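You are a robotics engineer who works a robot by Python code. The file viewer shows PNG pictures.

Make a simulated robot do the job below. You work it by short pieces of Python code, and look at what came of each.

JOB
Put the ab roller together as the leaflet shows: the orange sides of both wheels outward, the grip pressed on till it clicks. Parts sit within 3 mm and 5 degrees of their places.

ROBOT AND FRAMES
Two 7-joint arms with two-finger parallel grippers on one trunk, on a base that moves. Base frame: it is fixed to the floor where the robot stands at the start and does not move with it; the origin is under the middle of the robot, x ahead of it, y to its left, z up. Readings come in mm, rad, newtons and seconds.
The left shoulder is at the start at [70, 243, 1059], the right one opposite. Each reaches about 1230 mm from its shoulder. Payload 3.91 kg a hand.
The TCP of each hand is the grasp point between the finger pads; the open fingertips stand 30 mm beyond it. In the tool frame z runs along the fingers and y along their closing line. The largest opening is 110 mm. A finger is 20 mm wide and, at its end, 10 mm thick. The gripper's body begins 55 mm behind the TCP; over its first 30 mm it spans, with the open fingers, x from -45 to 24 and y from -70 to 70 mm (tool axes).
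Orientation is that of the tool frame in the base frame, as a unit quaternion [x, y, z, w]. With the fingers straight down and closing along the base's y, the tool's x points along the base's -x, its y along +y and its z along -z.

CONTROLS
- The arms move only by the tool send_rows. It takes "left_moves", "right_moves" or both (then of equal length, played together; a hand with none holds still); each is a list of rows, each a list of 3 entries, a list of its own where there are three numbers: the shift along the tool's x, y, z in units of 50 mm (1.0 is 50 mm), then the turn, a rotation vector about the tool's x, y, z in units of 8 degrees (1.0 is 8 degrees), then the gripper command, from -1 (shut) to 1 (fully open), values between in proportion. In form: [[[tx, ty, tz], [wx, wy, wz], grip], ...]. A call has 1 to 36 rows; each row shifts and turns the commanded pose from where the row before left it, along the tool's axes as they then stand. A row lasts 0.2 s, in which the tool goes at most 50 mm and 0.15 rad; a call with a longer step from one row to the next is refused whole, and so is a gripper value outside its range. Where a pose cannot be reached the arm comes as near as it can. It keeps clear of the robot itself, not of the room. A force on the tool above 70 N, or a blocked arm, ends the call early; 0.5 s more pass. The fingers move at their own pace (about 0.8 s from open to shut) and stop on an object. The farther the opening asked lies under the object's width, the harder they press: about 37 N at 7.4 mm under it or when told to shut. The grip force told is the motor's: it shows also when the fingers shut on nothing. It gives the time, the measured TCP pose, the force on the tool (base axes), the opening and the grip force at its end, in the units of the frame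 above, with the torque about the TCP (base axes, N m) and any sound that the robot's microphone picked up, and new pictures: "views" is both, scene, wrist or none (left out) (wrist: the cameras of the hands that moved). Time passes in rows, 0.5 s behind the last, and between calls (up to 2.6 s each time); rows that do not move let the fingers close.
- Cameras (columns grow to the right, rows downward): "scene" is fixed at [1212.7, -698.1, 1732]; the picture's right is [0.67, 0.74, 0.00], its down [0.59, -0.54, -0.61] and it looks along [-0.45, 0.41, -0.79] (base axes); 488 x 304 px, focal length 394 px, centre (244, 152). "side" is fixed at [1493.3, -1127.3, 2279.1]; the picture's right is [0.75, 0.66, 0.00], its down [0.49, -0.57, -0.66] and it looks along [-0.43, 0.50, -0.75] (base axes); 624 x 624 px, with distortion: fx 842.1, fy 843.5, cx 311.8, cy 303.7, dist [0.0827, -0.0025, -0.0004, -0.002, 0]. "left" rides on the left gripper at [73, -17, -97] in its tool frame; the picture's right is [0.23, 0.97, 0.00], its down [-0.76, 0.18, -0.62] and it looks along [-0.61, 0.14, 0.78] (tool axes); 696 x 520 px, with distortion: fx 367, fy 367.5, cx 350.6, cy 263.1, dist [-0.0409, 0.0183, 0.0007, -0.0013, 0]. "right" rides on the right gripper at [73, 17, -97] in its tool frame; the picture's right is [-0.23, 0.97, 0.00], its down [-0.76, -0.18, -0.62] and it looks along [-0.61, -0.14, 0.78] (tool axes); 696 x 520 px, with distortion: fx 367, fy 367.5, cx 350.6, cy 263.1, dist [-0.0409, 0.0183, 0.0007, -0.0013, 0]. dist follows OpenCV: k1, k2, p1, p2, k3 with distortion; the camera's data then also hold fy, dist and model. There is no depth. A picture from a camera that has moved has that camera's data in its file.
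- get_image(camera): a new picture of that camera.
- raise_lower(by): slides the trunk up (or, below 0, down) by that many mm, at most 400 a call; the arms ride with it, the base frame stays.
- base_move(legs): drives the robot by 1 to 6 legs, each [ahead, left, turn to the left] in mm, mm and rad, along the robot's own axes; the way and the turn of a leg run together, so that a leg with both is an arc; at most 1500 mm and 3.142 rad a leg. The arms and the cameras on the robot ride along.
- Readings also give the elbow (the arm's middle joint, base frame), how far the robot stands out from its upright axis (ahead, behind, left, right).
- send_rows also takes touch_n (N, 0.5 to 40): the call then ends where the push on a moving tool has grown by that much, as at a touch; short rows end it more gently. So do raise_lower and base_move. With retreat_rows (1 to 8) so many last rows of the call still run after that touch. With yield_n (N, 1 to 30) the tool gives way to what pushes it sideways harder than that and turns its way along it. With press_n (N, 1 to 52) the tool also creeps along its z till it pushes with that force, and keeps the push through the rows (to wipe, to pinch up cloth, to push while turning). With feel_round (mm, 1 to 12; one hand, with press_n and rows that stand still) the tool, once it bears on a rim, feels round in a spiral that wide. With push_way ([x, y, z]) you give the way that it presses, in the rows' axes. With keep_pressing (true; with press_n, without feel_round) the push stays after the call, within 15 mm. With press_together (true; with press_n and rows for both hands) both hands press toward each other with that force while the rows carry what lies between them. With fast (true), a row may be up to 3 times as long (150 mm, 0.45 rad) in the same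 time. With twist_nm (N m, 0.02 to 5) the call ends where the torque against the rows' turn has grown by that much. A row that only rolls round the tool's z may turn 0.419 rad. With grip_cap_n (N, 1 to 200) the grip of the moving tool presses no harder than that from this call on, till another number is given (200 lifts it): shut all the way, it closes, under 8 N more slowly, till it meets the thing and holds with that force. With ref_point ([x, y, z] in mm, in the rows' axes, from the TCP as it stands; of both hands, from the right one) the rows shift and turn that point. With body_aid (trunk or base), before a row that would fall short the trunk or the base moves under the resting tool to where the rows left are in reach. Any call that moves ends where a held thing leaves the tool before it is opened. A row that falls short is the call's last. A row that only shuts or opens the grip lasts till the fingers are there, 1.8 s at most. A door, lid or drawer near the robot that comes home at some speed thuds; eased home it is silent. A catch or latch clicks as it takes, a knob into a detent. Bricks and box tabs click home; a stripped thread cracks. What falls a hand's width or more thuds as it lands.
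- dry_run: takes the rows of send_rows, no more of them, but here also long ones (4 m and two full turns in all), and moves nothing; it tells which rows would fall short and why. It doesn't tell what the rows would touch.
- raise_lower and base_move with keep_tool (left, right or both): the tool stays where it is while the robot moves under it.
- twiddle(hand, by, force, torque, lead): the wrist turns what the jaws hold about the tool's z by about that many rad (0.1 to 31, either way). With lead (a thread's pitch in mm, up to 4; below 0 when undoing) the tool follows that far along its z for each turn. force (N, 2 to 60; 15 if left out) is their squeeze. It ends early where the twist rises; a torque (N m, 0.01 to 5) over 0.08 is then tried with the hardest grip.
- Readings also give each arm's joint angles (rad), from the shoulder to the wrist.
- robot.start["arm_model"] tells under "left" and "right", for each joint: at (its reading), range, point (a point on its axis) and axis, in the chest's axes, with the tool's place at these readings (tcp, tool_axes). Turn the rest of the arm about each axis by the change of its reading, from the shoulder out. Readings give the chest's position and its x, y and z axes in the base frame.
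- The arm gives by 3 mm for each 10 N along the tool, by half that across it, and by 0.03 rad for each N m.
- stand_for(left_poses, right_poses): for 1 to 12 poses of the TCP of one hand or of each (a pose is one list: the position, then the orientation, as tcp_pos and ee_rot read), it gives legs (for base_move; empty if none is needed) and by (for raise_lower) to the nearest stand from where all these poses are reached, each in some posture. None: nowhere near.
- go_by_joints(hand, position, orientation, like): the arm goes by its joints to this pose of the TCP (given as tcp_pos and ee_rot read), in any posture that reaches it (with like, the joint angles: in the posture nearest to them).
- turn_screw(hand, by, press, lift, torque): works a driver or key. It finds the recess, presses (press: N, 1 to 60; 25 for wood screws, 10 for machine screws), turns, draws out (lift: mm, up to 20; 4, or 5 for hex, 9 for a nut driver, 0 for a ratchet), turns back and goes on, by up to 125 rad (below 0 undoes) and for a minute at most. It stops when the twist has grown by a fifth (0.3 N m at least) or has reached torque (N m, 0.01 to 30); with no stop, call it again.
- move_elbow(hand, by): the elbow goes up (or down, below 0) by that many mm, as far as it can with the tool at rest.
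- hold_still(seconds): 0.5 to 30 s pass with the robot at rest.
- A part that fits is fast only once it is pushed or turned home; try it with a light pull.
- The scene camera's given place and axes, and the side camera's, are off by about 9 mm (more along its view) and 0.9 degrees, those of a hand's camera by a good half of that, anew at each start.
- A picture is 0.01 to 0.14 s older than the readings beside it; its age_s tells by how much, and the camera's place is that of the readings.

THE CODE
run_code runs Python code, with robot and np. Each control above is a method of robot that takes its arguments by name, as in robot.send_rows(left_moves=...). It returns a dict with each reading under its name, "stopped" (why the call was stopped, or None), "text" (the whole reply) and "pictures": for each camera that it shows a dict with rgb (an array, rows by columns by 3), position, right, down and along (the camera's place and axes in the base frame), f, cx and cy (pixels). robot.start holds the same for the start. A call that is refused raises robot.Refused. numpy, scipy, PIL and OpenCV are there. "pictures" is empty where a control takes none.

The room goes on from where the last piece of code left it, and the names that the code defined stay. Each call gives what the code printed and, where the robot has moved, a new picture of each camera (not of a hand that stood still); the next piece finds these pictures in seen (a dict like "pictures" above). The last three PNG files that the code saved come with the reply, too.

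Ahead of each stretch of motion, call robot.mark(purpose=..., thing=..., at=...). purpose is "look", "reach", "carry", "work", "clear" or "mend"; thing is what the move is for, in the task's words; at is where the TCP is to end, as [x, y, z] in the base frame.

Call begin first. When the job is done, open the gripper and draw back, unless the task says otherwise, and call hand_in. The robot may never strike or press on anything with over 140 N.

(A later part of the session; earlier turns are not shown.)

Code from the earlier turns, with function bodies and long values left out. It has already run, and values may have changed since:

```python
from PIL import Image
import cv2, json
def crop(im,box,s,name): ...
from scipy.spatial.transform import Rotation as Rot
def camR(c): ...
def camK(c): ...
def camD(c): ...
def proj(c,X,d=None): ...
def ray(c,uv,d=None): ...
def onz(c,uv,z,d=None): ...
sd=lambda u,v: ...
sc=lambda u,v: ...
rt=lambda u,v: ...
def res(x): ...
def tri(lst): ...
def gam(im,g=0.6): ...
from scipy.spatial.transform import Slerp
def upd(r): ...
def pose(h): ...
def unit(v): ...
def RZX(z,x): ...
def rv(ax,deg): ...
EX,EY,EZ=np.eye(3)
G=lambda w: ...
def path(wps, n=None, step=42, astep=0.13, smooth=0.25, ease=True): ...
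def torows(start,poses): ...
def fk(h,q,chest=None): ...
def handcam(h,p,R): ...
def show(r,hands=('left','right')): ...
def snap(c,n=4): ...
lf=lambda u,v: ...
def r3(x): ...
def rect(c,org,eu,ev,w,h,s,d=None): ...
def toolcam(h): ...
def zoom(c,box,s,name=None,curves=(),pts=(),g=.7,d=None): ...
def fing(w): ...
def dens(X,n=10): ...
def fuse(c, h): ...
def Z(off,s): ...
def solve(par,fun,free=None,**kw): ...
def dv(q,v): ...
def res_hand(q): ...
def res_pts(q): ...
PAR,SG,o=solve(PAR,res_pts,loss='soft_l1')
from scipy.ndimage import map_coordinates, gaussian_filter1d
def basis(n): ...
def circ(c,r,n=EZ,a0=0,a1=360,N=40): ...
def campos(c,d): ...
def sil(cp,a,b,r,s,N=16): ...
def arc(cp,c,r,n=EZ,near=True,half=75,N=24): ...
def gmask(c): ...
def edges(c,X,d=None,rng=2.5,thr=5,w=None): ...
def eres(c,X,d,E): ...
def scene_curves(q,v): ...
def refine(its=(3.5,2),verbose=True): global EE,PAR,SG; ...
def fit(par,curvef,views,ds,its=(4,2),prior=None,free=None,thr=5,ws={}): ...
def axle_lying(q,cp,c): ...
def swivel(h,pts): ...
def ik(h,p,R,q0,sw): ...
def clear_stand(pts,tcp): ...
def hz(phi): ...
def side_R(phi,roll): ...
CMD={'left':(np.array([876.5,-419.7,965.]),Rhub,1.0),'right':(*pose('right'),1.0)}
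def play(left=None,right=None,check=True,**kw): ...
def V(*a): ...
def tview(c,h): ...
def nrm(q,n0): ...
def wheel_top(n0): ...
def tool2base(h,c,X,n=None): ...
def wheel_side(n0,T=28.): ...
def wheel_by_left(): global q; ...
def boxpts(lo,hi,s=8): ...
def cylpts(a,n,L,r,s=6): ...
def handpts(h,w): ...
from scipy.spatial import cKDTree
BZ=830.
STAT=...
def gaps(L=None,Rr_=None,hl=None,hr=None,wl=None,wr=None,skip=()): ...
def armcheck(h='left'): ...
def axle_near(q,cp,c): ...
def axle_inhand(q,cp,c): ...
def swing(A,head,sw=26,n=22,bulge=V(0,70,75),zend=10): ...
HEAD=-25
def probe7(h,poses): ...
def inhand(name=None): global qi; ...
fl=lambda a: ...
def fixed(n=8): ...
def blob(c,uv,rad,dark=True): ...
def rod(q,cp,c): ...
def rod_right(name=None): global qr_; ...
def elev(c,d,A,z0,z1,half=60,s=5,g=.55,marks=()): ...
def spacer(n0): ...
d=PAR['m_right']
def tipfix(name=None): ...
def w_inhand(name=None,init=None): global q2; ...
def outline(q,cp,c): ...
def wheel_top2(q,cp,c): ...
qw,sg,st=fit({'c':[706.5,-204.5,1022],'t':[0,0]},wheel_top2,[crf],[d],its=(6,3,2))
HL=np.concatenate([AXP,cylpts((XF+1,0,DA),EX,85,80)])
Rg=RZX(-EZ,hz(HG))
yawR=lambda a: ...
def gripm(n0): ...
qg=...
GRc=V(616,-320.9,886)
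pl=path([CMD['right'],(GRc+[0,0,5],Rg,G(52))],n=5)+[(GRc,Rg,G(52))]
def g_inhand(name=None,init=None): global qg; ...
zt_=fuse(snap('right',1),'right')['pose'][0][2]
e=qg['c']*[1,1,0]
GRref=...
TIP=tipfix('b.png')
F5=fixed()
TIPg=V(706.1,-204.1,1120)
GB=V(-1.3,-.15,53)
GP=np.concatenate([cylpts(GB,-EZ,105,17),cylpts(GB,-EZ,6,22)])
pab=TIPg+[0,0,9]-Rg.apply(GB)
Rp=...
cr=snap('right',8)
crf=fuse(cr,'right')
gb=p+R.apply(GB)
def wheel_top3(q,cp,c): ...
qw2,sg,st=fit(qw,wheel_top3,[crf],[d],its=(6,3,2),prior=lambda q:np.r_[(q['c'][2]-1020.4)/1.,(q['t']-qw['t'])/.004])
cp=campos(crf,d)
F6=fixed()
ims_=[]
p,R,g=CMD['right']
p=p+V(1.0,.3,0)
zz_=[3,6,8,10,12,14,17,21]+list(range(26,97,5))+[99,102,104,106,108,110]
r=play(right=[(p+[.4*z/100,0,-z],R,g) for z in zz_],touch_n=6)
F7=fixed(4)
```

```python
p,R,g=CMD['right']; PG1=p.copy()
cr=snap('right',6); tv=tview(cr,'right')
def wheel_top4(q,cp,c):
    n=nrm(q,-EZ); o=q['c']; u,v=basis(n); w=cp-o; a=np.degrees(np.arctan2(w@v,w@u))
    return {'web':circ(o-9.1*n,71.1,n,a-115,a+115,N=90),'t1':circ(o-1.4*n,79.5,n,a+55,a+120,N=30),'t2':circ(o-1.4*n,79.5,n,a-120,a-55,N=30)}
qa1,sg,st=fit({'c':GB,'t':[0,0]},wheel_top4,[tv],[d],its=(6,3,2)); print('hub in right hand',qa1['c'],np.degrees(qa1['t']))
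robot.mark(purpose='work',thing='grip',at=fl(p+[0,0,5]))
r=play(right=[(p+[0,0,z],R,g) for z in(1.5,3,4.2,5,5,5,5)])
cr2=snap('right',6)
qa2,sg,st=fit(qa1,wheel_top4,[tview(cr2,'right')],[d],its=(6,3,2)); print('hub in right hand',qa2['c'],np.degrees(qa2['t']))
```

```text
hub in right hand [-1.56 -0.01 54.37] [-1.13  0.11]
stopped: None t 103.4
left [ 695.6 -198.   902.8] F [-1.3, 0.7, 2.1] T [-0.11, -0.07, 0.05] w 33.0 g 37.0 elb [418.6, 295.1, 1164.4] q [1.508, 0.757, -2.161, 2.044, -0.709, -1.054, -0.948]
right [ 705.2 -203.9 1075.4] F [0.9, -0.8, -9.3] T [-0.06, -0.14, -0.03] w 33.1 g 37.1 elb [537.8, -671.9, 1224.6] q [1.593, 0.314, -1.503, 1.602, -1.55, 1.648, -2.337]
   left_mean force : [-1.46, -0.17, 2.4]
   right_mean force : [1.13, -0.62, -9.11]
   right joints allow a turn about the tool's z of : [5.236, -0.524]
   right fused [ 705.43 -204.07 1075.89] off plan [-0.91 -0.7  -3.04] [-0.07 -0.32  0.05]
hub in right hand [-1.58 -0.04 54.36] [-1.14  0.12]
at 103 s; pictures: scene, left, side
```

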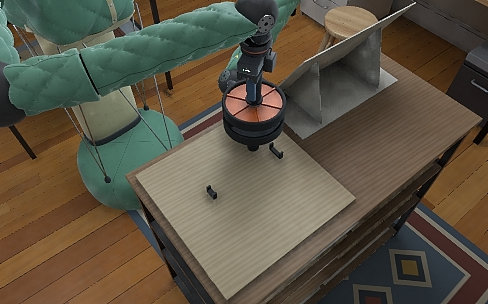

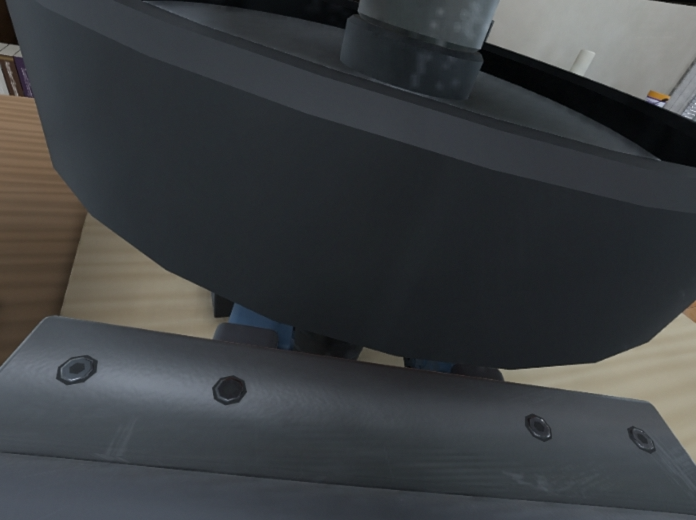

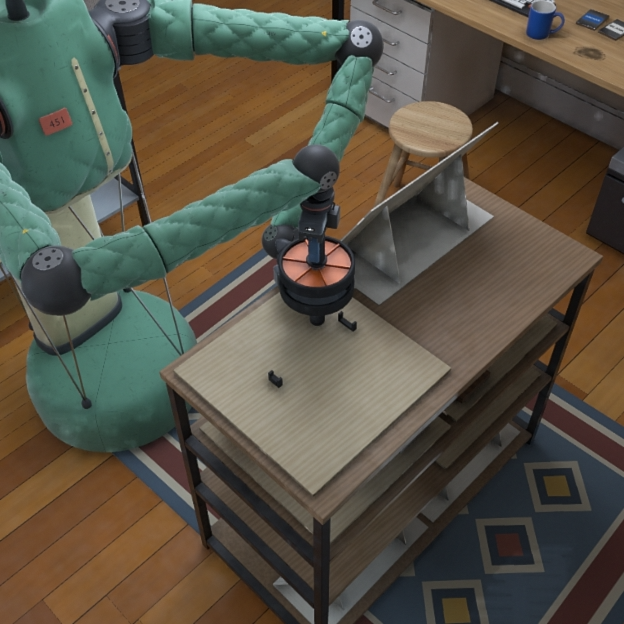

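```python
ROL=np.concatenate([GP,cylpts(GB+[0,0,1],EZ,85,80),cylpts(GB+[0,0,86],EZ,105,17)])
CM=GB+[0,0,43.5]
p,R,g=CMD['right']; c0=p+R.apply(CM)-[0,0,2]; print(c0)
pL,RL=fuse(snap('left',1),'left')['pose']; pL=pL-[0,0,.7]; CMD['left']=(pL,RL,-1)
def laydown(phi,roll,cend=V(852,-305,922)):
    Re=side_R(phi,roll); ang=(R.inv()*Re).magnitude(); n=int(np.ceil(ang/.115))+1
    w=np.ones(n); w[0]=.4; w[1]=.8; w[-2]=.8; w[-1]=.4; tt=np.cumsum(w)/w.sum(); sl=Slerp([0,1],Rot.concatenate([R,Re])); out=[]
    c1=c0+[8,-10,34]
    for t in np.clip(tt,0,1):
        Rt=sl(t); s=1-(1-t)**1.7; c=c1+(cend-c1)*s; low=Rt.apply(ROL-CM)[:,2].min(); c[2]=BZ-low+np.interp(t,[0,.4,1],[38,36,cend[2]-910])
        out.append([c,Rt])
    zs_=gaussian_filter1d([o[0][2] for o in out],1,mode='nearest'); zs_[-1]=out[-1][0][2]
    return [(p+V(2,-3,12),R,-1),(p+V(8,-10,30),R,-1)]+[(V(c[0],c[1],z)-Rt.apply(CM),Rt,-1) for (c,Rt),z in zip(out,zs_)]
for phi,roll in((86,-65),(86,-55),(86,-45),(100,-55)):
    Rp=laydown(phi,roll)
    Lp=[(pL-k*hz(HEAD),RL,G(58)) for k in(14,42,70,84)]; Rp2=[CMD['right']]*2+Rp; Lp=Lp+[Lp[-1]]*(len(Rp2)-4)
    e=Rp[-1]; ext=[(e[0]-[0,0,14],e[1],G(60)),(e[0]-[0,0,14]-100*hz(phi),e[1],G(60))]
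    print(phi,roll,len(Rp),robot.dry_run(left_moves=torows(CMD['left'],Lp+Lp[-2:]),right_moves=torows(CMD['right'],Rp2+ext))['text'][:230])
    gaps(Lp[1:]+Lp[-1:],Rp2[1:]+ext[:1],hr=ROL,wr=34)
    for sw in(5,-15,-35):
        q_,_=ik('right',ext[0][0],ext[0][1],[1.2,.6,-1.3,1.3,-.5,.9,-2.6],sw); print('   ',sw,q_,fk('right',q_)[2][3])
print([a[0].round() for a in Rp])
```

```text
[ 707.64 -203.28  980.43]
86 -65 19 every row is in reach
{'left-board': (24, 0), 'left-stand': (26, 0), 'left-right*': (21, 0), 'right-board': (5, 20), 'right-cr1': (41, 20), 'right*-board': (-2, 20), 'right*-cr1': (44, 17), 'right*-cr2': (1, 12)}
    5 [ 1.26  0.66 -1.65  1.26  0.11  0.91 -3.12] [ 428.95 -839.9  1072.44]
    -15 [ 1.01  0.63 -1.21  1.26 -0.32  0.93 -2.85] [ 397.42 -829.59  982.95]
    -35 [ 0.81  0.53 -0.81  1.26 -0.72  1.04 -2.63] [ 370.78 -787.5   901.54]
86 -55 20 every row is in reach
{'left-board': (24, 0), 'left-stand': (26, 0), 'left-right*': (21, 0), 'right-board': (8, 21), 'right-cr1': (38, 21), 'right*-board': (-2, 21), 'right*-cr1': (44, 18), 'right*-cr2': (2, 12)}
    5 [ 1.26  0.66 -1.65  1.26  0.11  0.91 -2.94] [ 429.02 -839.87 1072.56]
    -15 [ 1.01  0.63 -1.21  1.26 -0.32  0.93 -2.68] [ 397.51 -829.56  983.07]
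    -35 [ 0.81  0.53 -0.81  1.26 -0.72  1.04 -2.46] [ 370.89 -787.48  901.66]
86 -45 21 every row is in reach
{'left-board': (24, 0), 'left-stand': (26, 0), 'left-right*': (21, 0), 'right-board': (13, 22), 'right-cr1': (38, 22), 'right*-board': (-2, 22), 'right*-cr1': (43, 18), 'right*-cr2': (1, 13)}
    5 [ 1.26  0.66 -1.65  1.26  0.11  0.91 -2.77] [ 429.09 -839.8  1072.63]
    -15 [ 1.01  0.63 -1.21  1.26 -0.32  0.93 -2.5 ] [ 397.61 -829.49  983.17]
    -35 [ 0.82  0.53 -0.81  1.26 -0.72  1.04 -2.28] [ 371.02 -787.42  901.78]
100 -55 19 every row is in reach
{'left-board': (24, 0), 'left-stand': (26, 0), 'left-right*': (21, 0), 'right-board': (8, 20), 'right*-board': (-2, 20), 'right*-cr1': (33, 20), 'right*-cr2': (3, 13)}
    5 [ 1.27  0.53 -1.65  0.99  0.01  1.27 -2.87] [ 465.92 -776.52 1068.75]
    -15 [ 1.09  0.51 -1.24  0.99 -0.34  1.3  -2.69] [ 443.13 -768.82  998.74]
    -35 [ 0.94  0.43 -0.86  0.99 -0.68  1.38 -2.54] [ 423.76 -736.44  935.06]
[array([ 708., -206., 1091.]), array([ 714., -213., 1109.]), array([ 723., -221., 1112.]), array([ 739., -235., 1111.]), array([ 758., -253., 1108.]), array([ 776., -270., 1102.]), array([ 792., -287., 1094.]), array([ 808., -303., 1083.]), array([ 821., -318., 1070.]), array([ 833., -333., 1053.]), array([ 844., -346., 1034.]), array([ 853., -358., 1014.]), array([ 860., -369.,  997.]), array([ 865., -378.,  983.]), array([ 869., -386.,  969.]), array([ 871., -393.,  956.]), array([ 871., -397.,  942.]), array([ 869., -400.,  930.]), array([ 868., -400.,  923.])]
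at 103 s; pictures: scene, side
```

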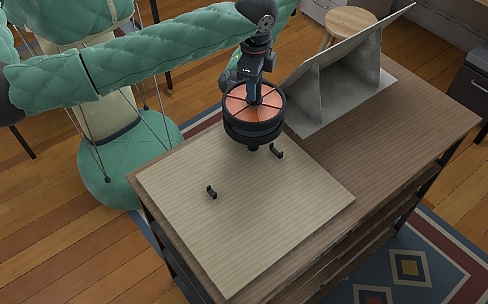

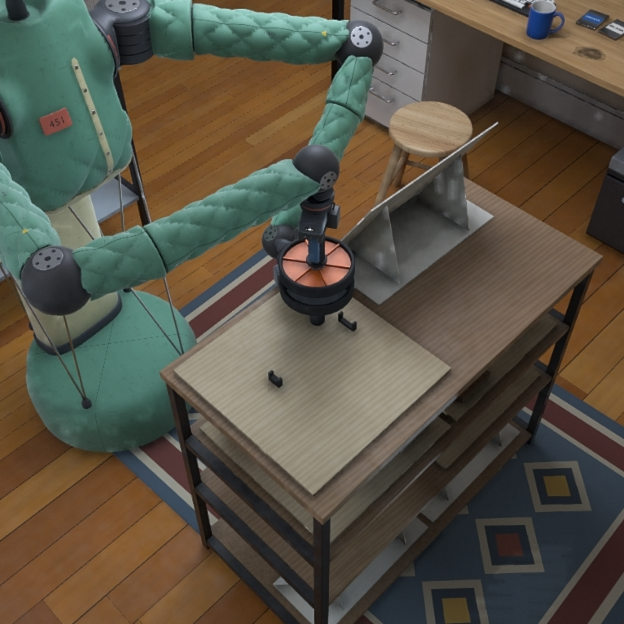

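```python
def laydown(phi,roll,cend):
    Re=side_R(phi,roll); ang=(R.inv()*Re).magnitude(); n=int(np.ceil(ang/.115))+1
    w=np.ones(n); w[0]=.4; w[1]=.8; w[-2]=.8; w[-1]=.4; tt=np.cumsum(w)/w.sum(); sl=Slerp([0,1],Rot.concatenate([R,Re])); out=[]
    c1=c0+[8,-10,34]
    for t in np.clip(tt,0,1):
        Rt=sl(t); s=1-(1-t)**2.2; c=c1+(cend-c1)*s; low=Rt.apply(ROL-CM)[:,2].min(); c[2]=BZ-low+np.interp(t,[0,.25,.5,1],[40,56,54,cend[2]-910])
        out.append([c,Rt])
    zs_=gaussian_filter1d([o[0][2] for o in out],1,mode='nearest'); zs_[-1]=out[-1][0][2]
    return [(p+V(2,-3,12),R,-1),(p+V(8,-10,30),R,-1)]+[(V(c[0],c[1],z)-Rt.apply(CM),Rt,-1) for (c,Rt),z in zip(out,zs_)]
Rp=laydown(86,-50,V(862,-320,926))
Lp=[(pL-k*hz(HEAD)+V(0,-s,0),RL,G(58)) for k,s in((14,0),(42,0),(70,4),(84,8))]; Rp2=[CMD['right']]*2+Rp; Lp=Lp+[Lp[-1]]*(len(Rp2)-4)
gaps(Lp[1:],Rp2[1:],hr=ROL,wr=34)
T=cKDTree(np.concatenate([STAT['cr1'],STAT['cr2']])); dm=min(T.query(a[0]+a[1].apply(ROL))[0].min() for a in Rp); print(dm)
if dm>18:
    robot.mark(purpose='clear',thing='axle',at=fl(Lp[-1][0]))
    r=play(left=[(pL,RL,G(58))])
    if r['stopped'] is None and r['right_ft_force'][2]<-4.5:
        robot.mark(purpose='carry',thing='ab roller',at=fl(Rp[-1][0]-[0,0,15]))
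        r=play(left=Lp,right=Rp2)
        cr=snap('right',6)
        qa3,sg,st=fit(qa1,wheel_top4,[tview(cr,'right')],[d],its=(8,4,2)); print('hub in right hand',qa3['c'],np.degrees(qa3['t']))
```

```text
{'left-board': (24, 0), 'left-stand': (26, 0), 'left-right*': (21, 0), 'right-board': (28, 20), 'right*-board': (5, 0), 'right*-cr1': (40, 20), 'right*-cr2': (22, 0)}
22.51795840615461
stopped: None t 106.1
left [ 694.3 -199.5  901.9] F [0.1, -0.2, 0.0] T [0.01, 0.02, 0.0] w 57.6 g 0.0 elb [418.2, 292.0, 1160.8] q [1.506, 0.757, -2.159, 2.047, -0.705, -1.054, -0.951]
right [ 706.7 -203.  1075.6] F [-0.4, 0.7, -6.9] T [-0.02, -0.01, -0.02] w 33.1 g 36.7 elb [539.3, -672.7, 1222.7] q [1.593, 0.312, -1.501, 1.599, -1.545, 1.651, -2.339]
   left_mean force : [-0.23, -0.1, -0.16]
   right_mean force : [-0.2, 0.11, -6.56]
   left joints allow a turn about the tool's z of : [2.269, -6.283]
   left fused [ 695.13 -199.34  902.21] off plan [-1.19 -1.56  0.48] [ 0.07  0.08 -0.  ]
stopped: None t 110.9
left [ 618.2 -173.4  900.9] F [0.1, 0.6, -0.8] T [0.03, 0.0, -0.01] w 57.6 g 0.1 elb [370.3, 338.2, 1137.6] q [1.435, 0.874, -2.136, 2.197, -0.771, -1.093, -1.037]
right [ 850.9 -415.4  925.8] F [-0.9, -0.1, -6.8] T [-0.7, 0.09, -0.01] w 33.1 g 36.3 elb [384.3, -815.9, 921.5] q [0.866, 0.576, -0.88, 1.278, -0.672, 1.011, -2.37]
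   left joints allow a turn about the tool's z of : [2.094, -6.283]
   right joints allow a turn about the tool's z of : [6.283, -0.698]
   left fused [ 618.45 -173.12  900.67] off plan [-1.74 -2.83 -1.06] [0.12 0.11 0.01]
   right fused [ 851.53 -416.26  925.56] off plan [-2.84 -0.06 -1.39] [-0.84  0.23 -0.32]
hub in right hand [-2.26 -0.67 54.08] [-1.27  0.18]
at 111 s; pictures: scene, right, left, side
```

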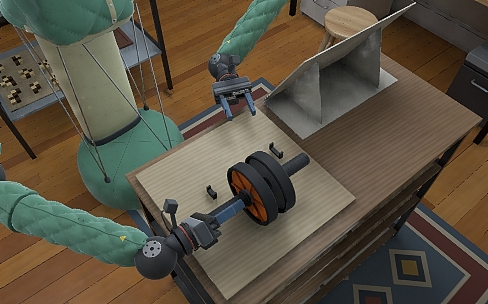

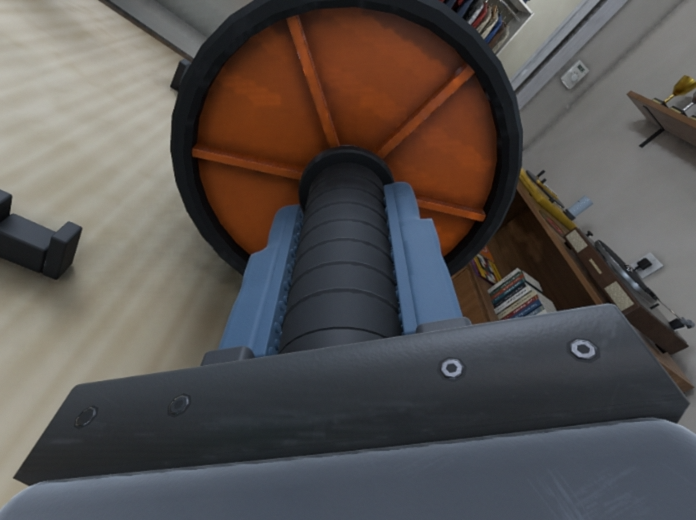

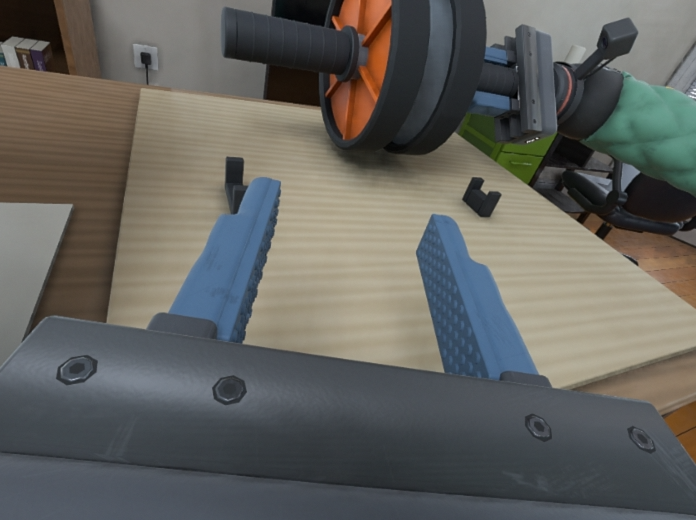

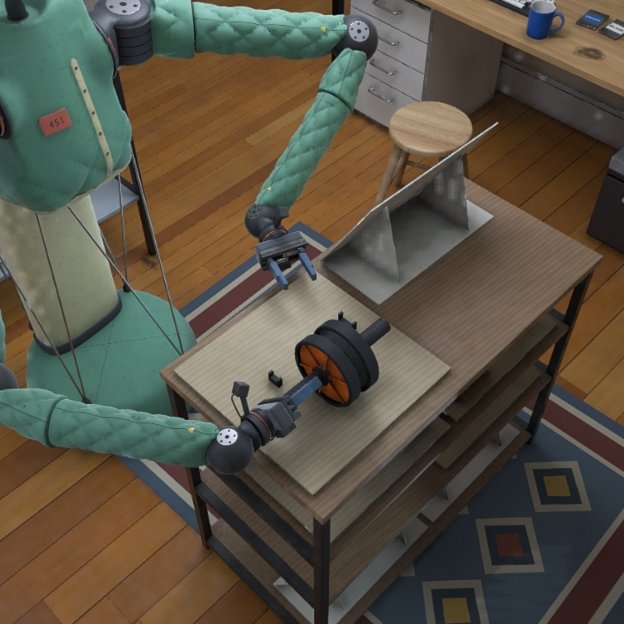

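```python
p,R,g=CMD['right']
r=play(right=[(p-[0,0,z],R,g) for z in(4,8,11,13,14.5,15.7,15.7,15.7,15.7)])
```

```text
stopped: None t 112.8
left [ 618.  -173.2  900.9] F [-0.2, -0.1, 0.8] T [-0.01, 0.0, 0.0] w 57.6 g 0.1 elb [370.3, 338.2, 1137.6] q [1.435, 0.874, -2.136, 2.196, -0.771, -1.093, -1.035]
right [ 854.1 -416.7  910.6] F [-0.3, -0.1, 2.1] T [-0.05, -0.06, 0.03] w 33.1 g 36.9 elb [385.0, -802.4, 910.9] q [0.841, 0.553, -0.857, 1.243, -0.653, 1.037, -2.412]
   left_mean force : [-0.16, 0.29, -0.39]
   right_mean force : [0.27, 0.22, 0.91]
   right joints allow a turn about the tool's z of : [6.283, -0.698]
   right fused [ 853.54 -416.58  911.56] off plan [-0.83 -0.38  0.31] [ 0.95 -0.02 -0.18]
at 113 s; pictures: scene, right, side
```

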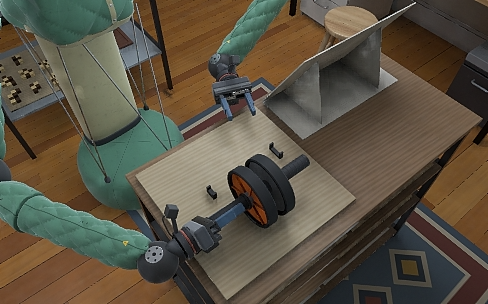

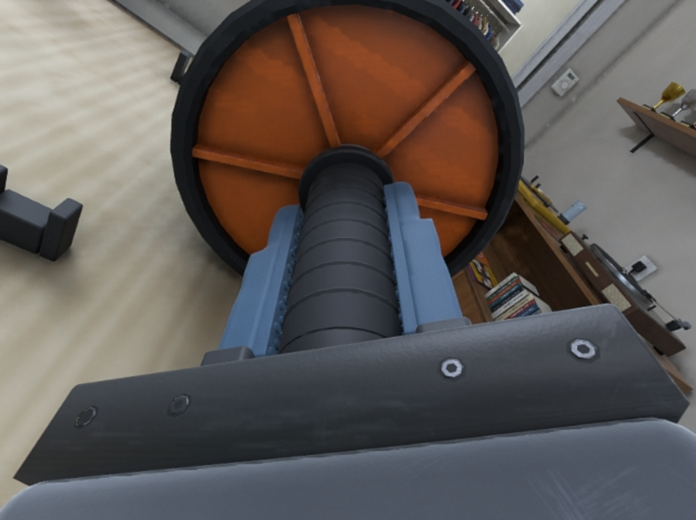

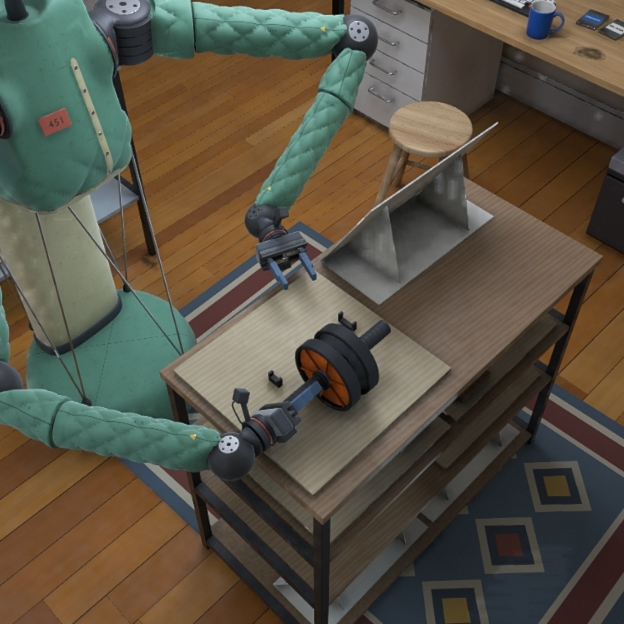

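```python
p,R,g=CMD['right']; zr=hz(86)
pend=p-150*zr+[0,0,70]
robot.mark(purpose='clear',thing='ab roller',at=fl(pend))
def hubnow():
    global qa3
    qa3,sg,st=fit(qa3,wheel_top4,[tview(snap('right',3),'right')],[d],its=(12,6,3,2)); print('hub in right hand',qa3['c'],np.degrees(qa3['t']),st)
hubnow()
r=play(right=[(p,R,G(54))]); hubnow()
r=show(robot.hold_still(seconds=1.0),('right',)); hubnow()
```

```text
hub in right hand [-1.54  0.15 53.55] [-0.56 -0.58] [{'web': (80, 0.39), 't1': (30, 0.25), 't2': (29, 0.53)}]
stopped: None t 114.4
left [ 618.1 -173.3  900.9] F [-0.3, 0.3, 1.1] T [0.0, 0.0, 0.0] w 57.6 g 0.0 elb [370.3, 338.2, 1137.6] q [1.435, 0.874, -2.136, 2.196, -0.77, -1.093, -1.035]
right [ 854.4 -416.6  910.5] F [-0.2, 0.6, 1.0] T [0.05, 0.02, -0.04] w 54.2 g 0.0 elb [385.0, -800.0, 910.6] q [0.84, 0.552, -0.853, 1.241, -0.649, 1.04, -2.414]
   left_mean force : [0.13, -0.04, 0.0]
   right_mean force : [-0.16, 0.31, -0.92]
   right joints allow a turn about the tool's z of : [6.283, -0.698]
   right fused [ 854.2  -416.41  911.44] off plan [-0.17 -0.21  0.19] [ 1.3  -0.03 -0.11]
hub in right hand [-1.53 -0.09 53.42] [-0.01 -0.68] [{'web': (76, 0.4), 't1': (29, 0.28), 't2': (28, 0.42)}]
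stopped: None t 115.4
right [ 854.3 -416.6  910.5] F [-0.5, -0.2, -0.2] T [0.0, -0.01, -0.01] w 54.2 g 0.2 elb [385.0, -800.0, 910.6] q [0.84, 0.55, -0.853, 1.241, -0.649, 1.04, -2.414]
   left_mean force : [0.07, -0.26, 0.07]
   right_mean force : [0.22, -0.39, -0.1]
hub in right hand [-1.59 -0.09 53.43] [-0.08 -0.65] [{'web': (77, 0.4), 't1': (29, 0.24), 't2': (26, 0.26)}]
at 115 s; pictures: scene, right, side
```

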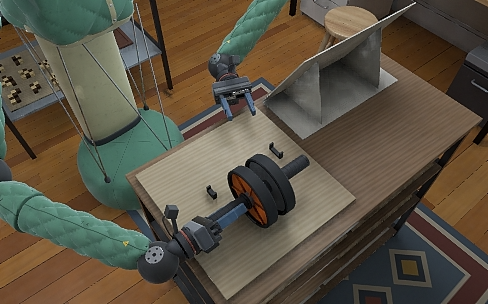

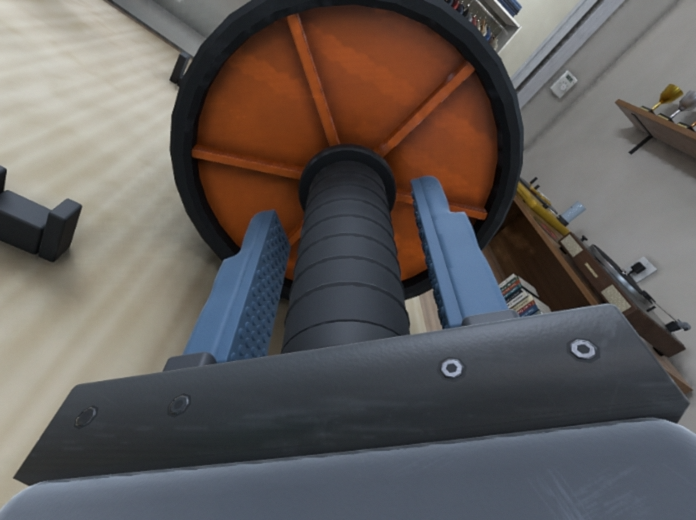

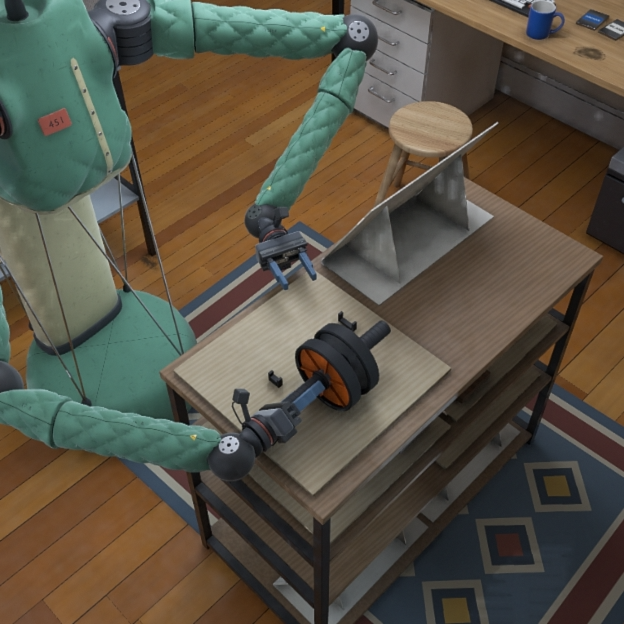

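```python
p,R,g=CMD['right']
Rp=[(p-k*zr+[0,0,z],R,G(w)) for k,z,w in((14,0,58),(44,0,64),(78,0,70),(108,8,80),(132,30,95),(145,56,110),(150,70,110))]
gaps(None,Rp)
r=play(right=Rp)
cl=fuse(snap('left',10),'left'); cr=fuse(snap('right',10),'right'); F9=fixed()
def roller(q,cp,c):
    n=nrm(q,hz(86)); o=q['c']; C={}; s=np.sign((cp-o)@n)
    for k in(1,-1):
        for j in(1,-1): C['g%d%d'%(k,j)]=sil(cp,o+k*95*n,o+k*140*n,17.2,j,14)
    return C
qf,sg,st=fit({'c':[861,-319.5,910.3],'t':[0,0]},roller,[cl,F9['side'],F9['scene']],[PAR['m_left'],PAR['m_side'],PAR['m_scene']],its=(4,2),prior=lambda q:(q['c']-[861,-319.5,910.3])/1.5); print(qf['c'],np.degrees(qf['t']))
n=nrm(qf,hz(86)); o=qf['c']
def model(cp):
    cv=[circ(o+k*t*n,rr,n,N=70) for k in(1,-1) for t,rr in((147,17),(43,22),(49,22))]
    cv+=[arc(cp,o+k*t*n,79.7,n,near=True,half=72,N=40) for k in(1,-1) for t in(14,40)]
    return cv
Image.fromarray(np.vstack([zoom(cl,(200,0,580,180),4,None,cv,d=PAR['m_left'],g=.55) for cv in((),model(campos(cl,PAR['m_left'])))])).save('a.png')
zoom(cr,(150,0,480,280),4,'b.png',g=.55)
zoom(F9['side'],(260,290,410,440),7,'c.png',g=.6);
```

```text
{'left-board': (24, 0), 'left-stand': (34, 6), 'right-board': (12, 0)}
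stopped: None t 118.0
left [ 618.  -173.9  901.1] F [-0.6, -0.1, -0.1] T [-0.03, -0.02, -0.04] w 57.6 g 0.0 elb [370.3, 338.2, 1137.6] q [1.435, 0.874, -2.136, 2.196, -0.771, -1.093, -1.035]
right [ 842.  -564.8  978.1] F [0.2, -0.2, 0.0] T [0.02, 0.02, 0.0] w 110.0 g 0.0 elb [349.2, -882.0, 952.5] q [0.86, 0.728, -0.784, 1.276, -0.595, 1.175, -2.353]
   right joints allow a turn about the tool's z of : [6.109, -0.873]
   right fused [ 842.4  -565.07  978.68] off plan [-1.5   0.76 -2.57] [ 0.15  0.12 -0.41]
[ 861.32 -319.53  911.59] [ 0.18 -0.07]
at 118 s; pictures: scene, right, left, side, a.png, b.png, c.png
```

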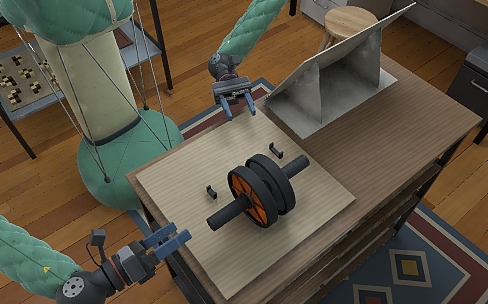

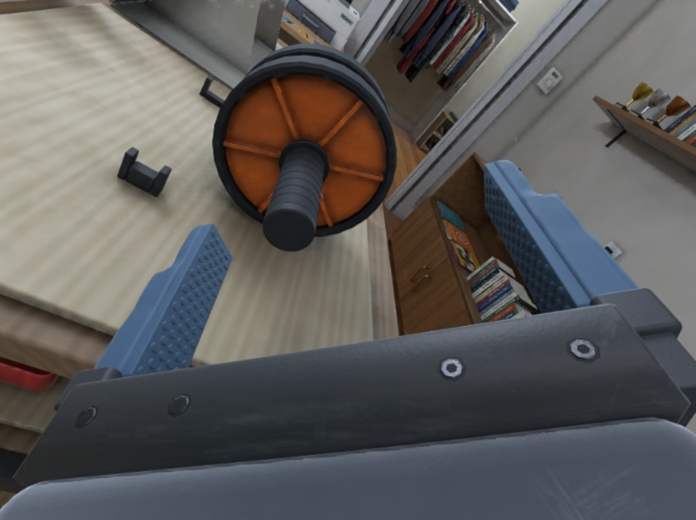

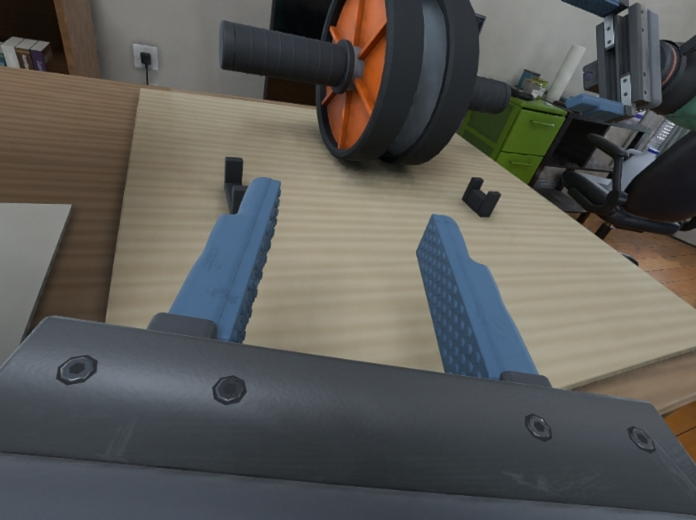

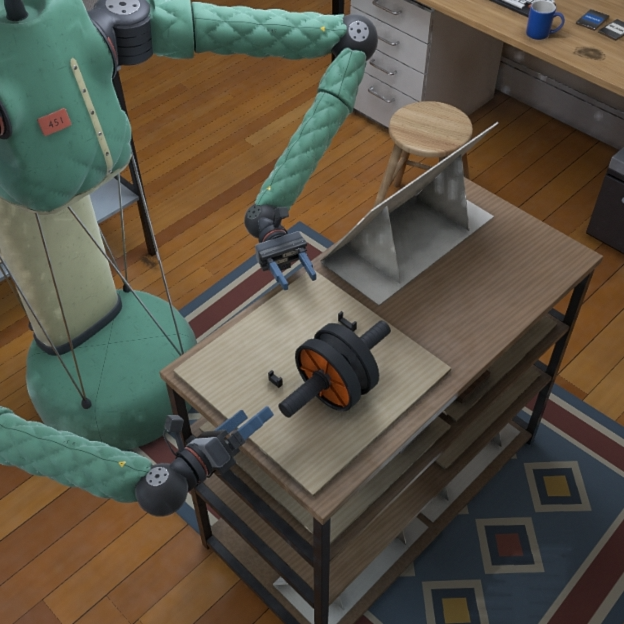

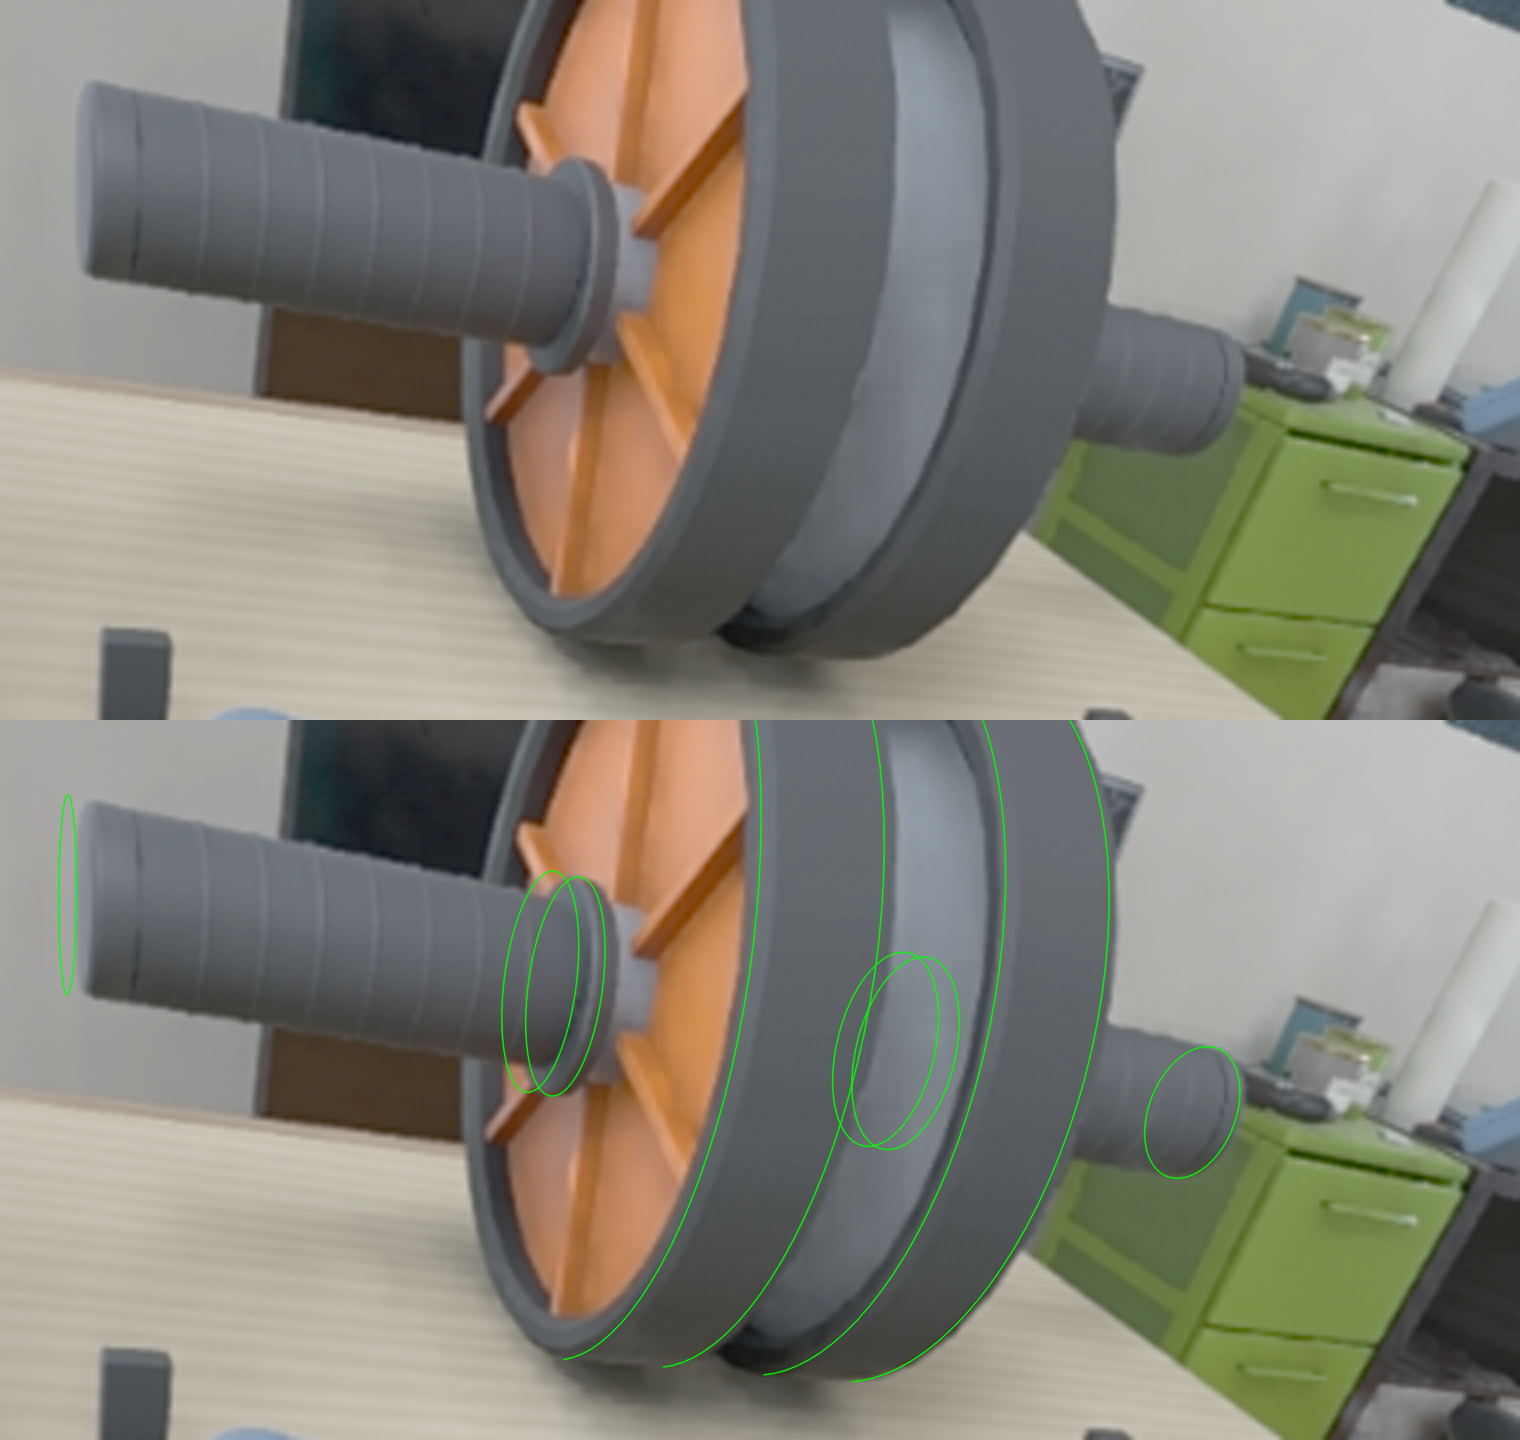

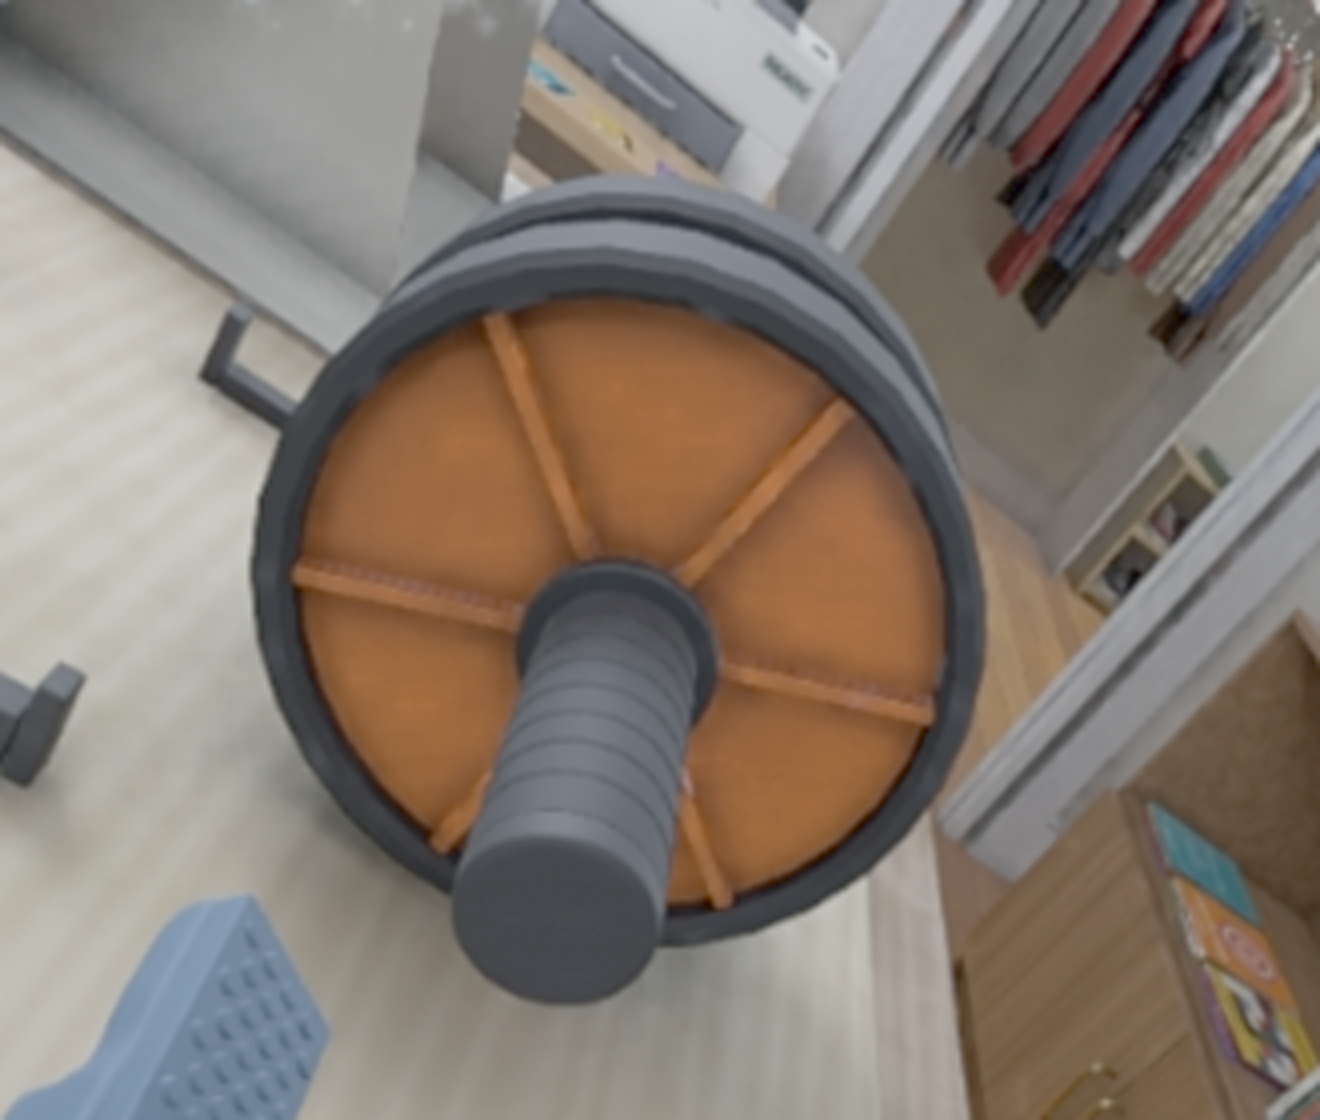

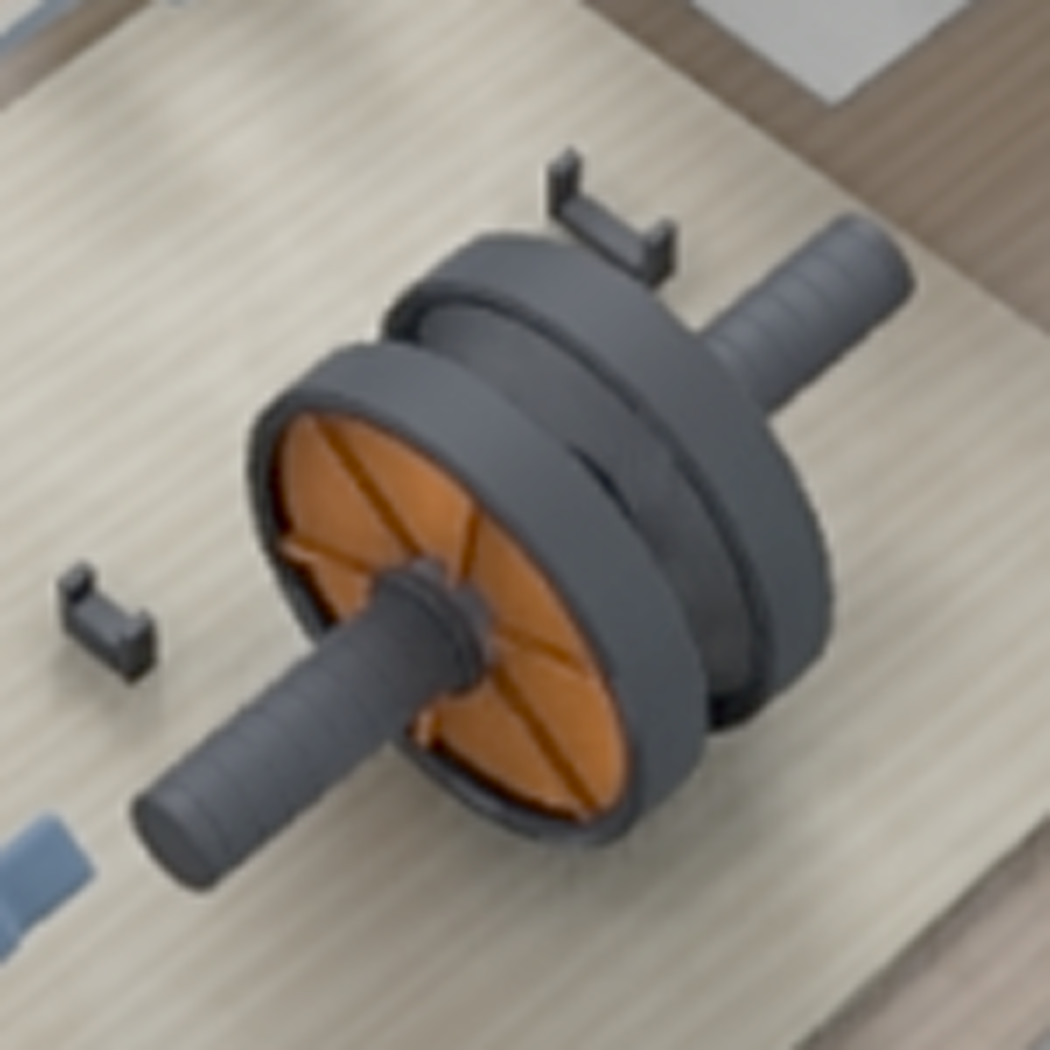

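Request:
hand_in()

```text
Handed in.
```

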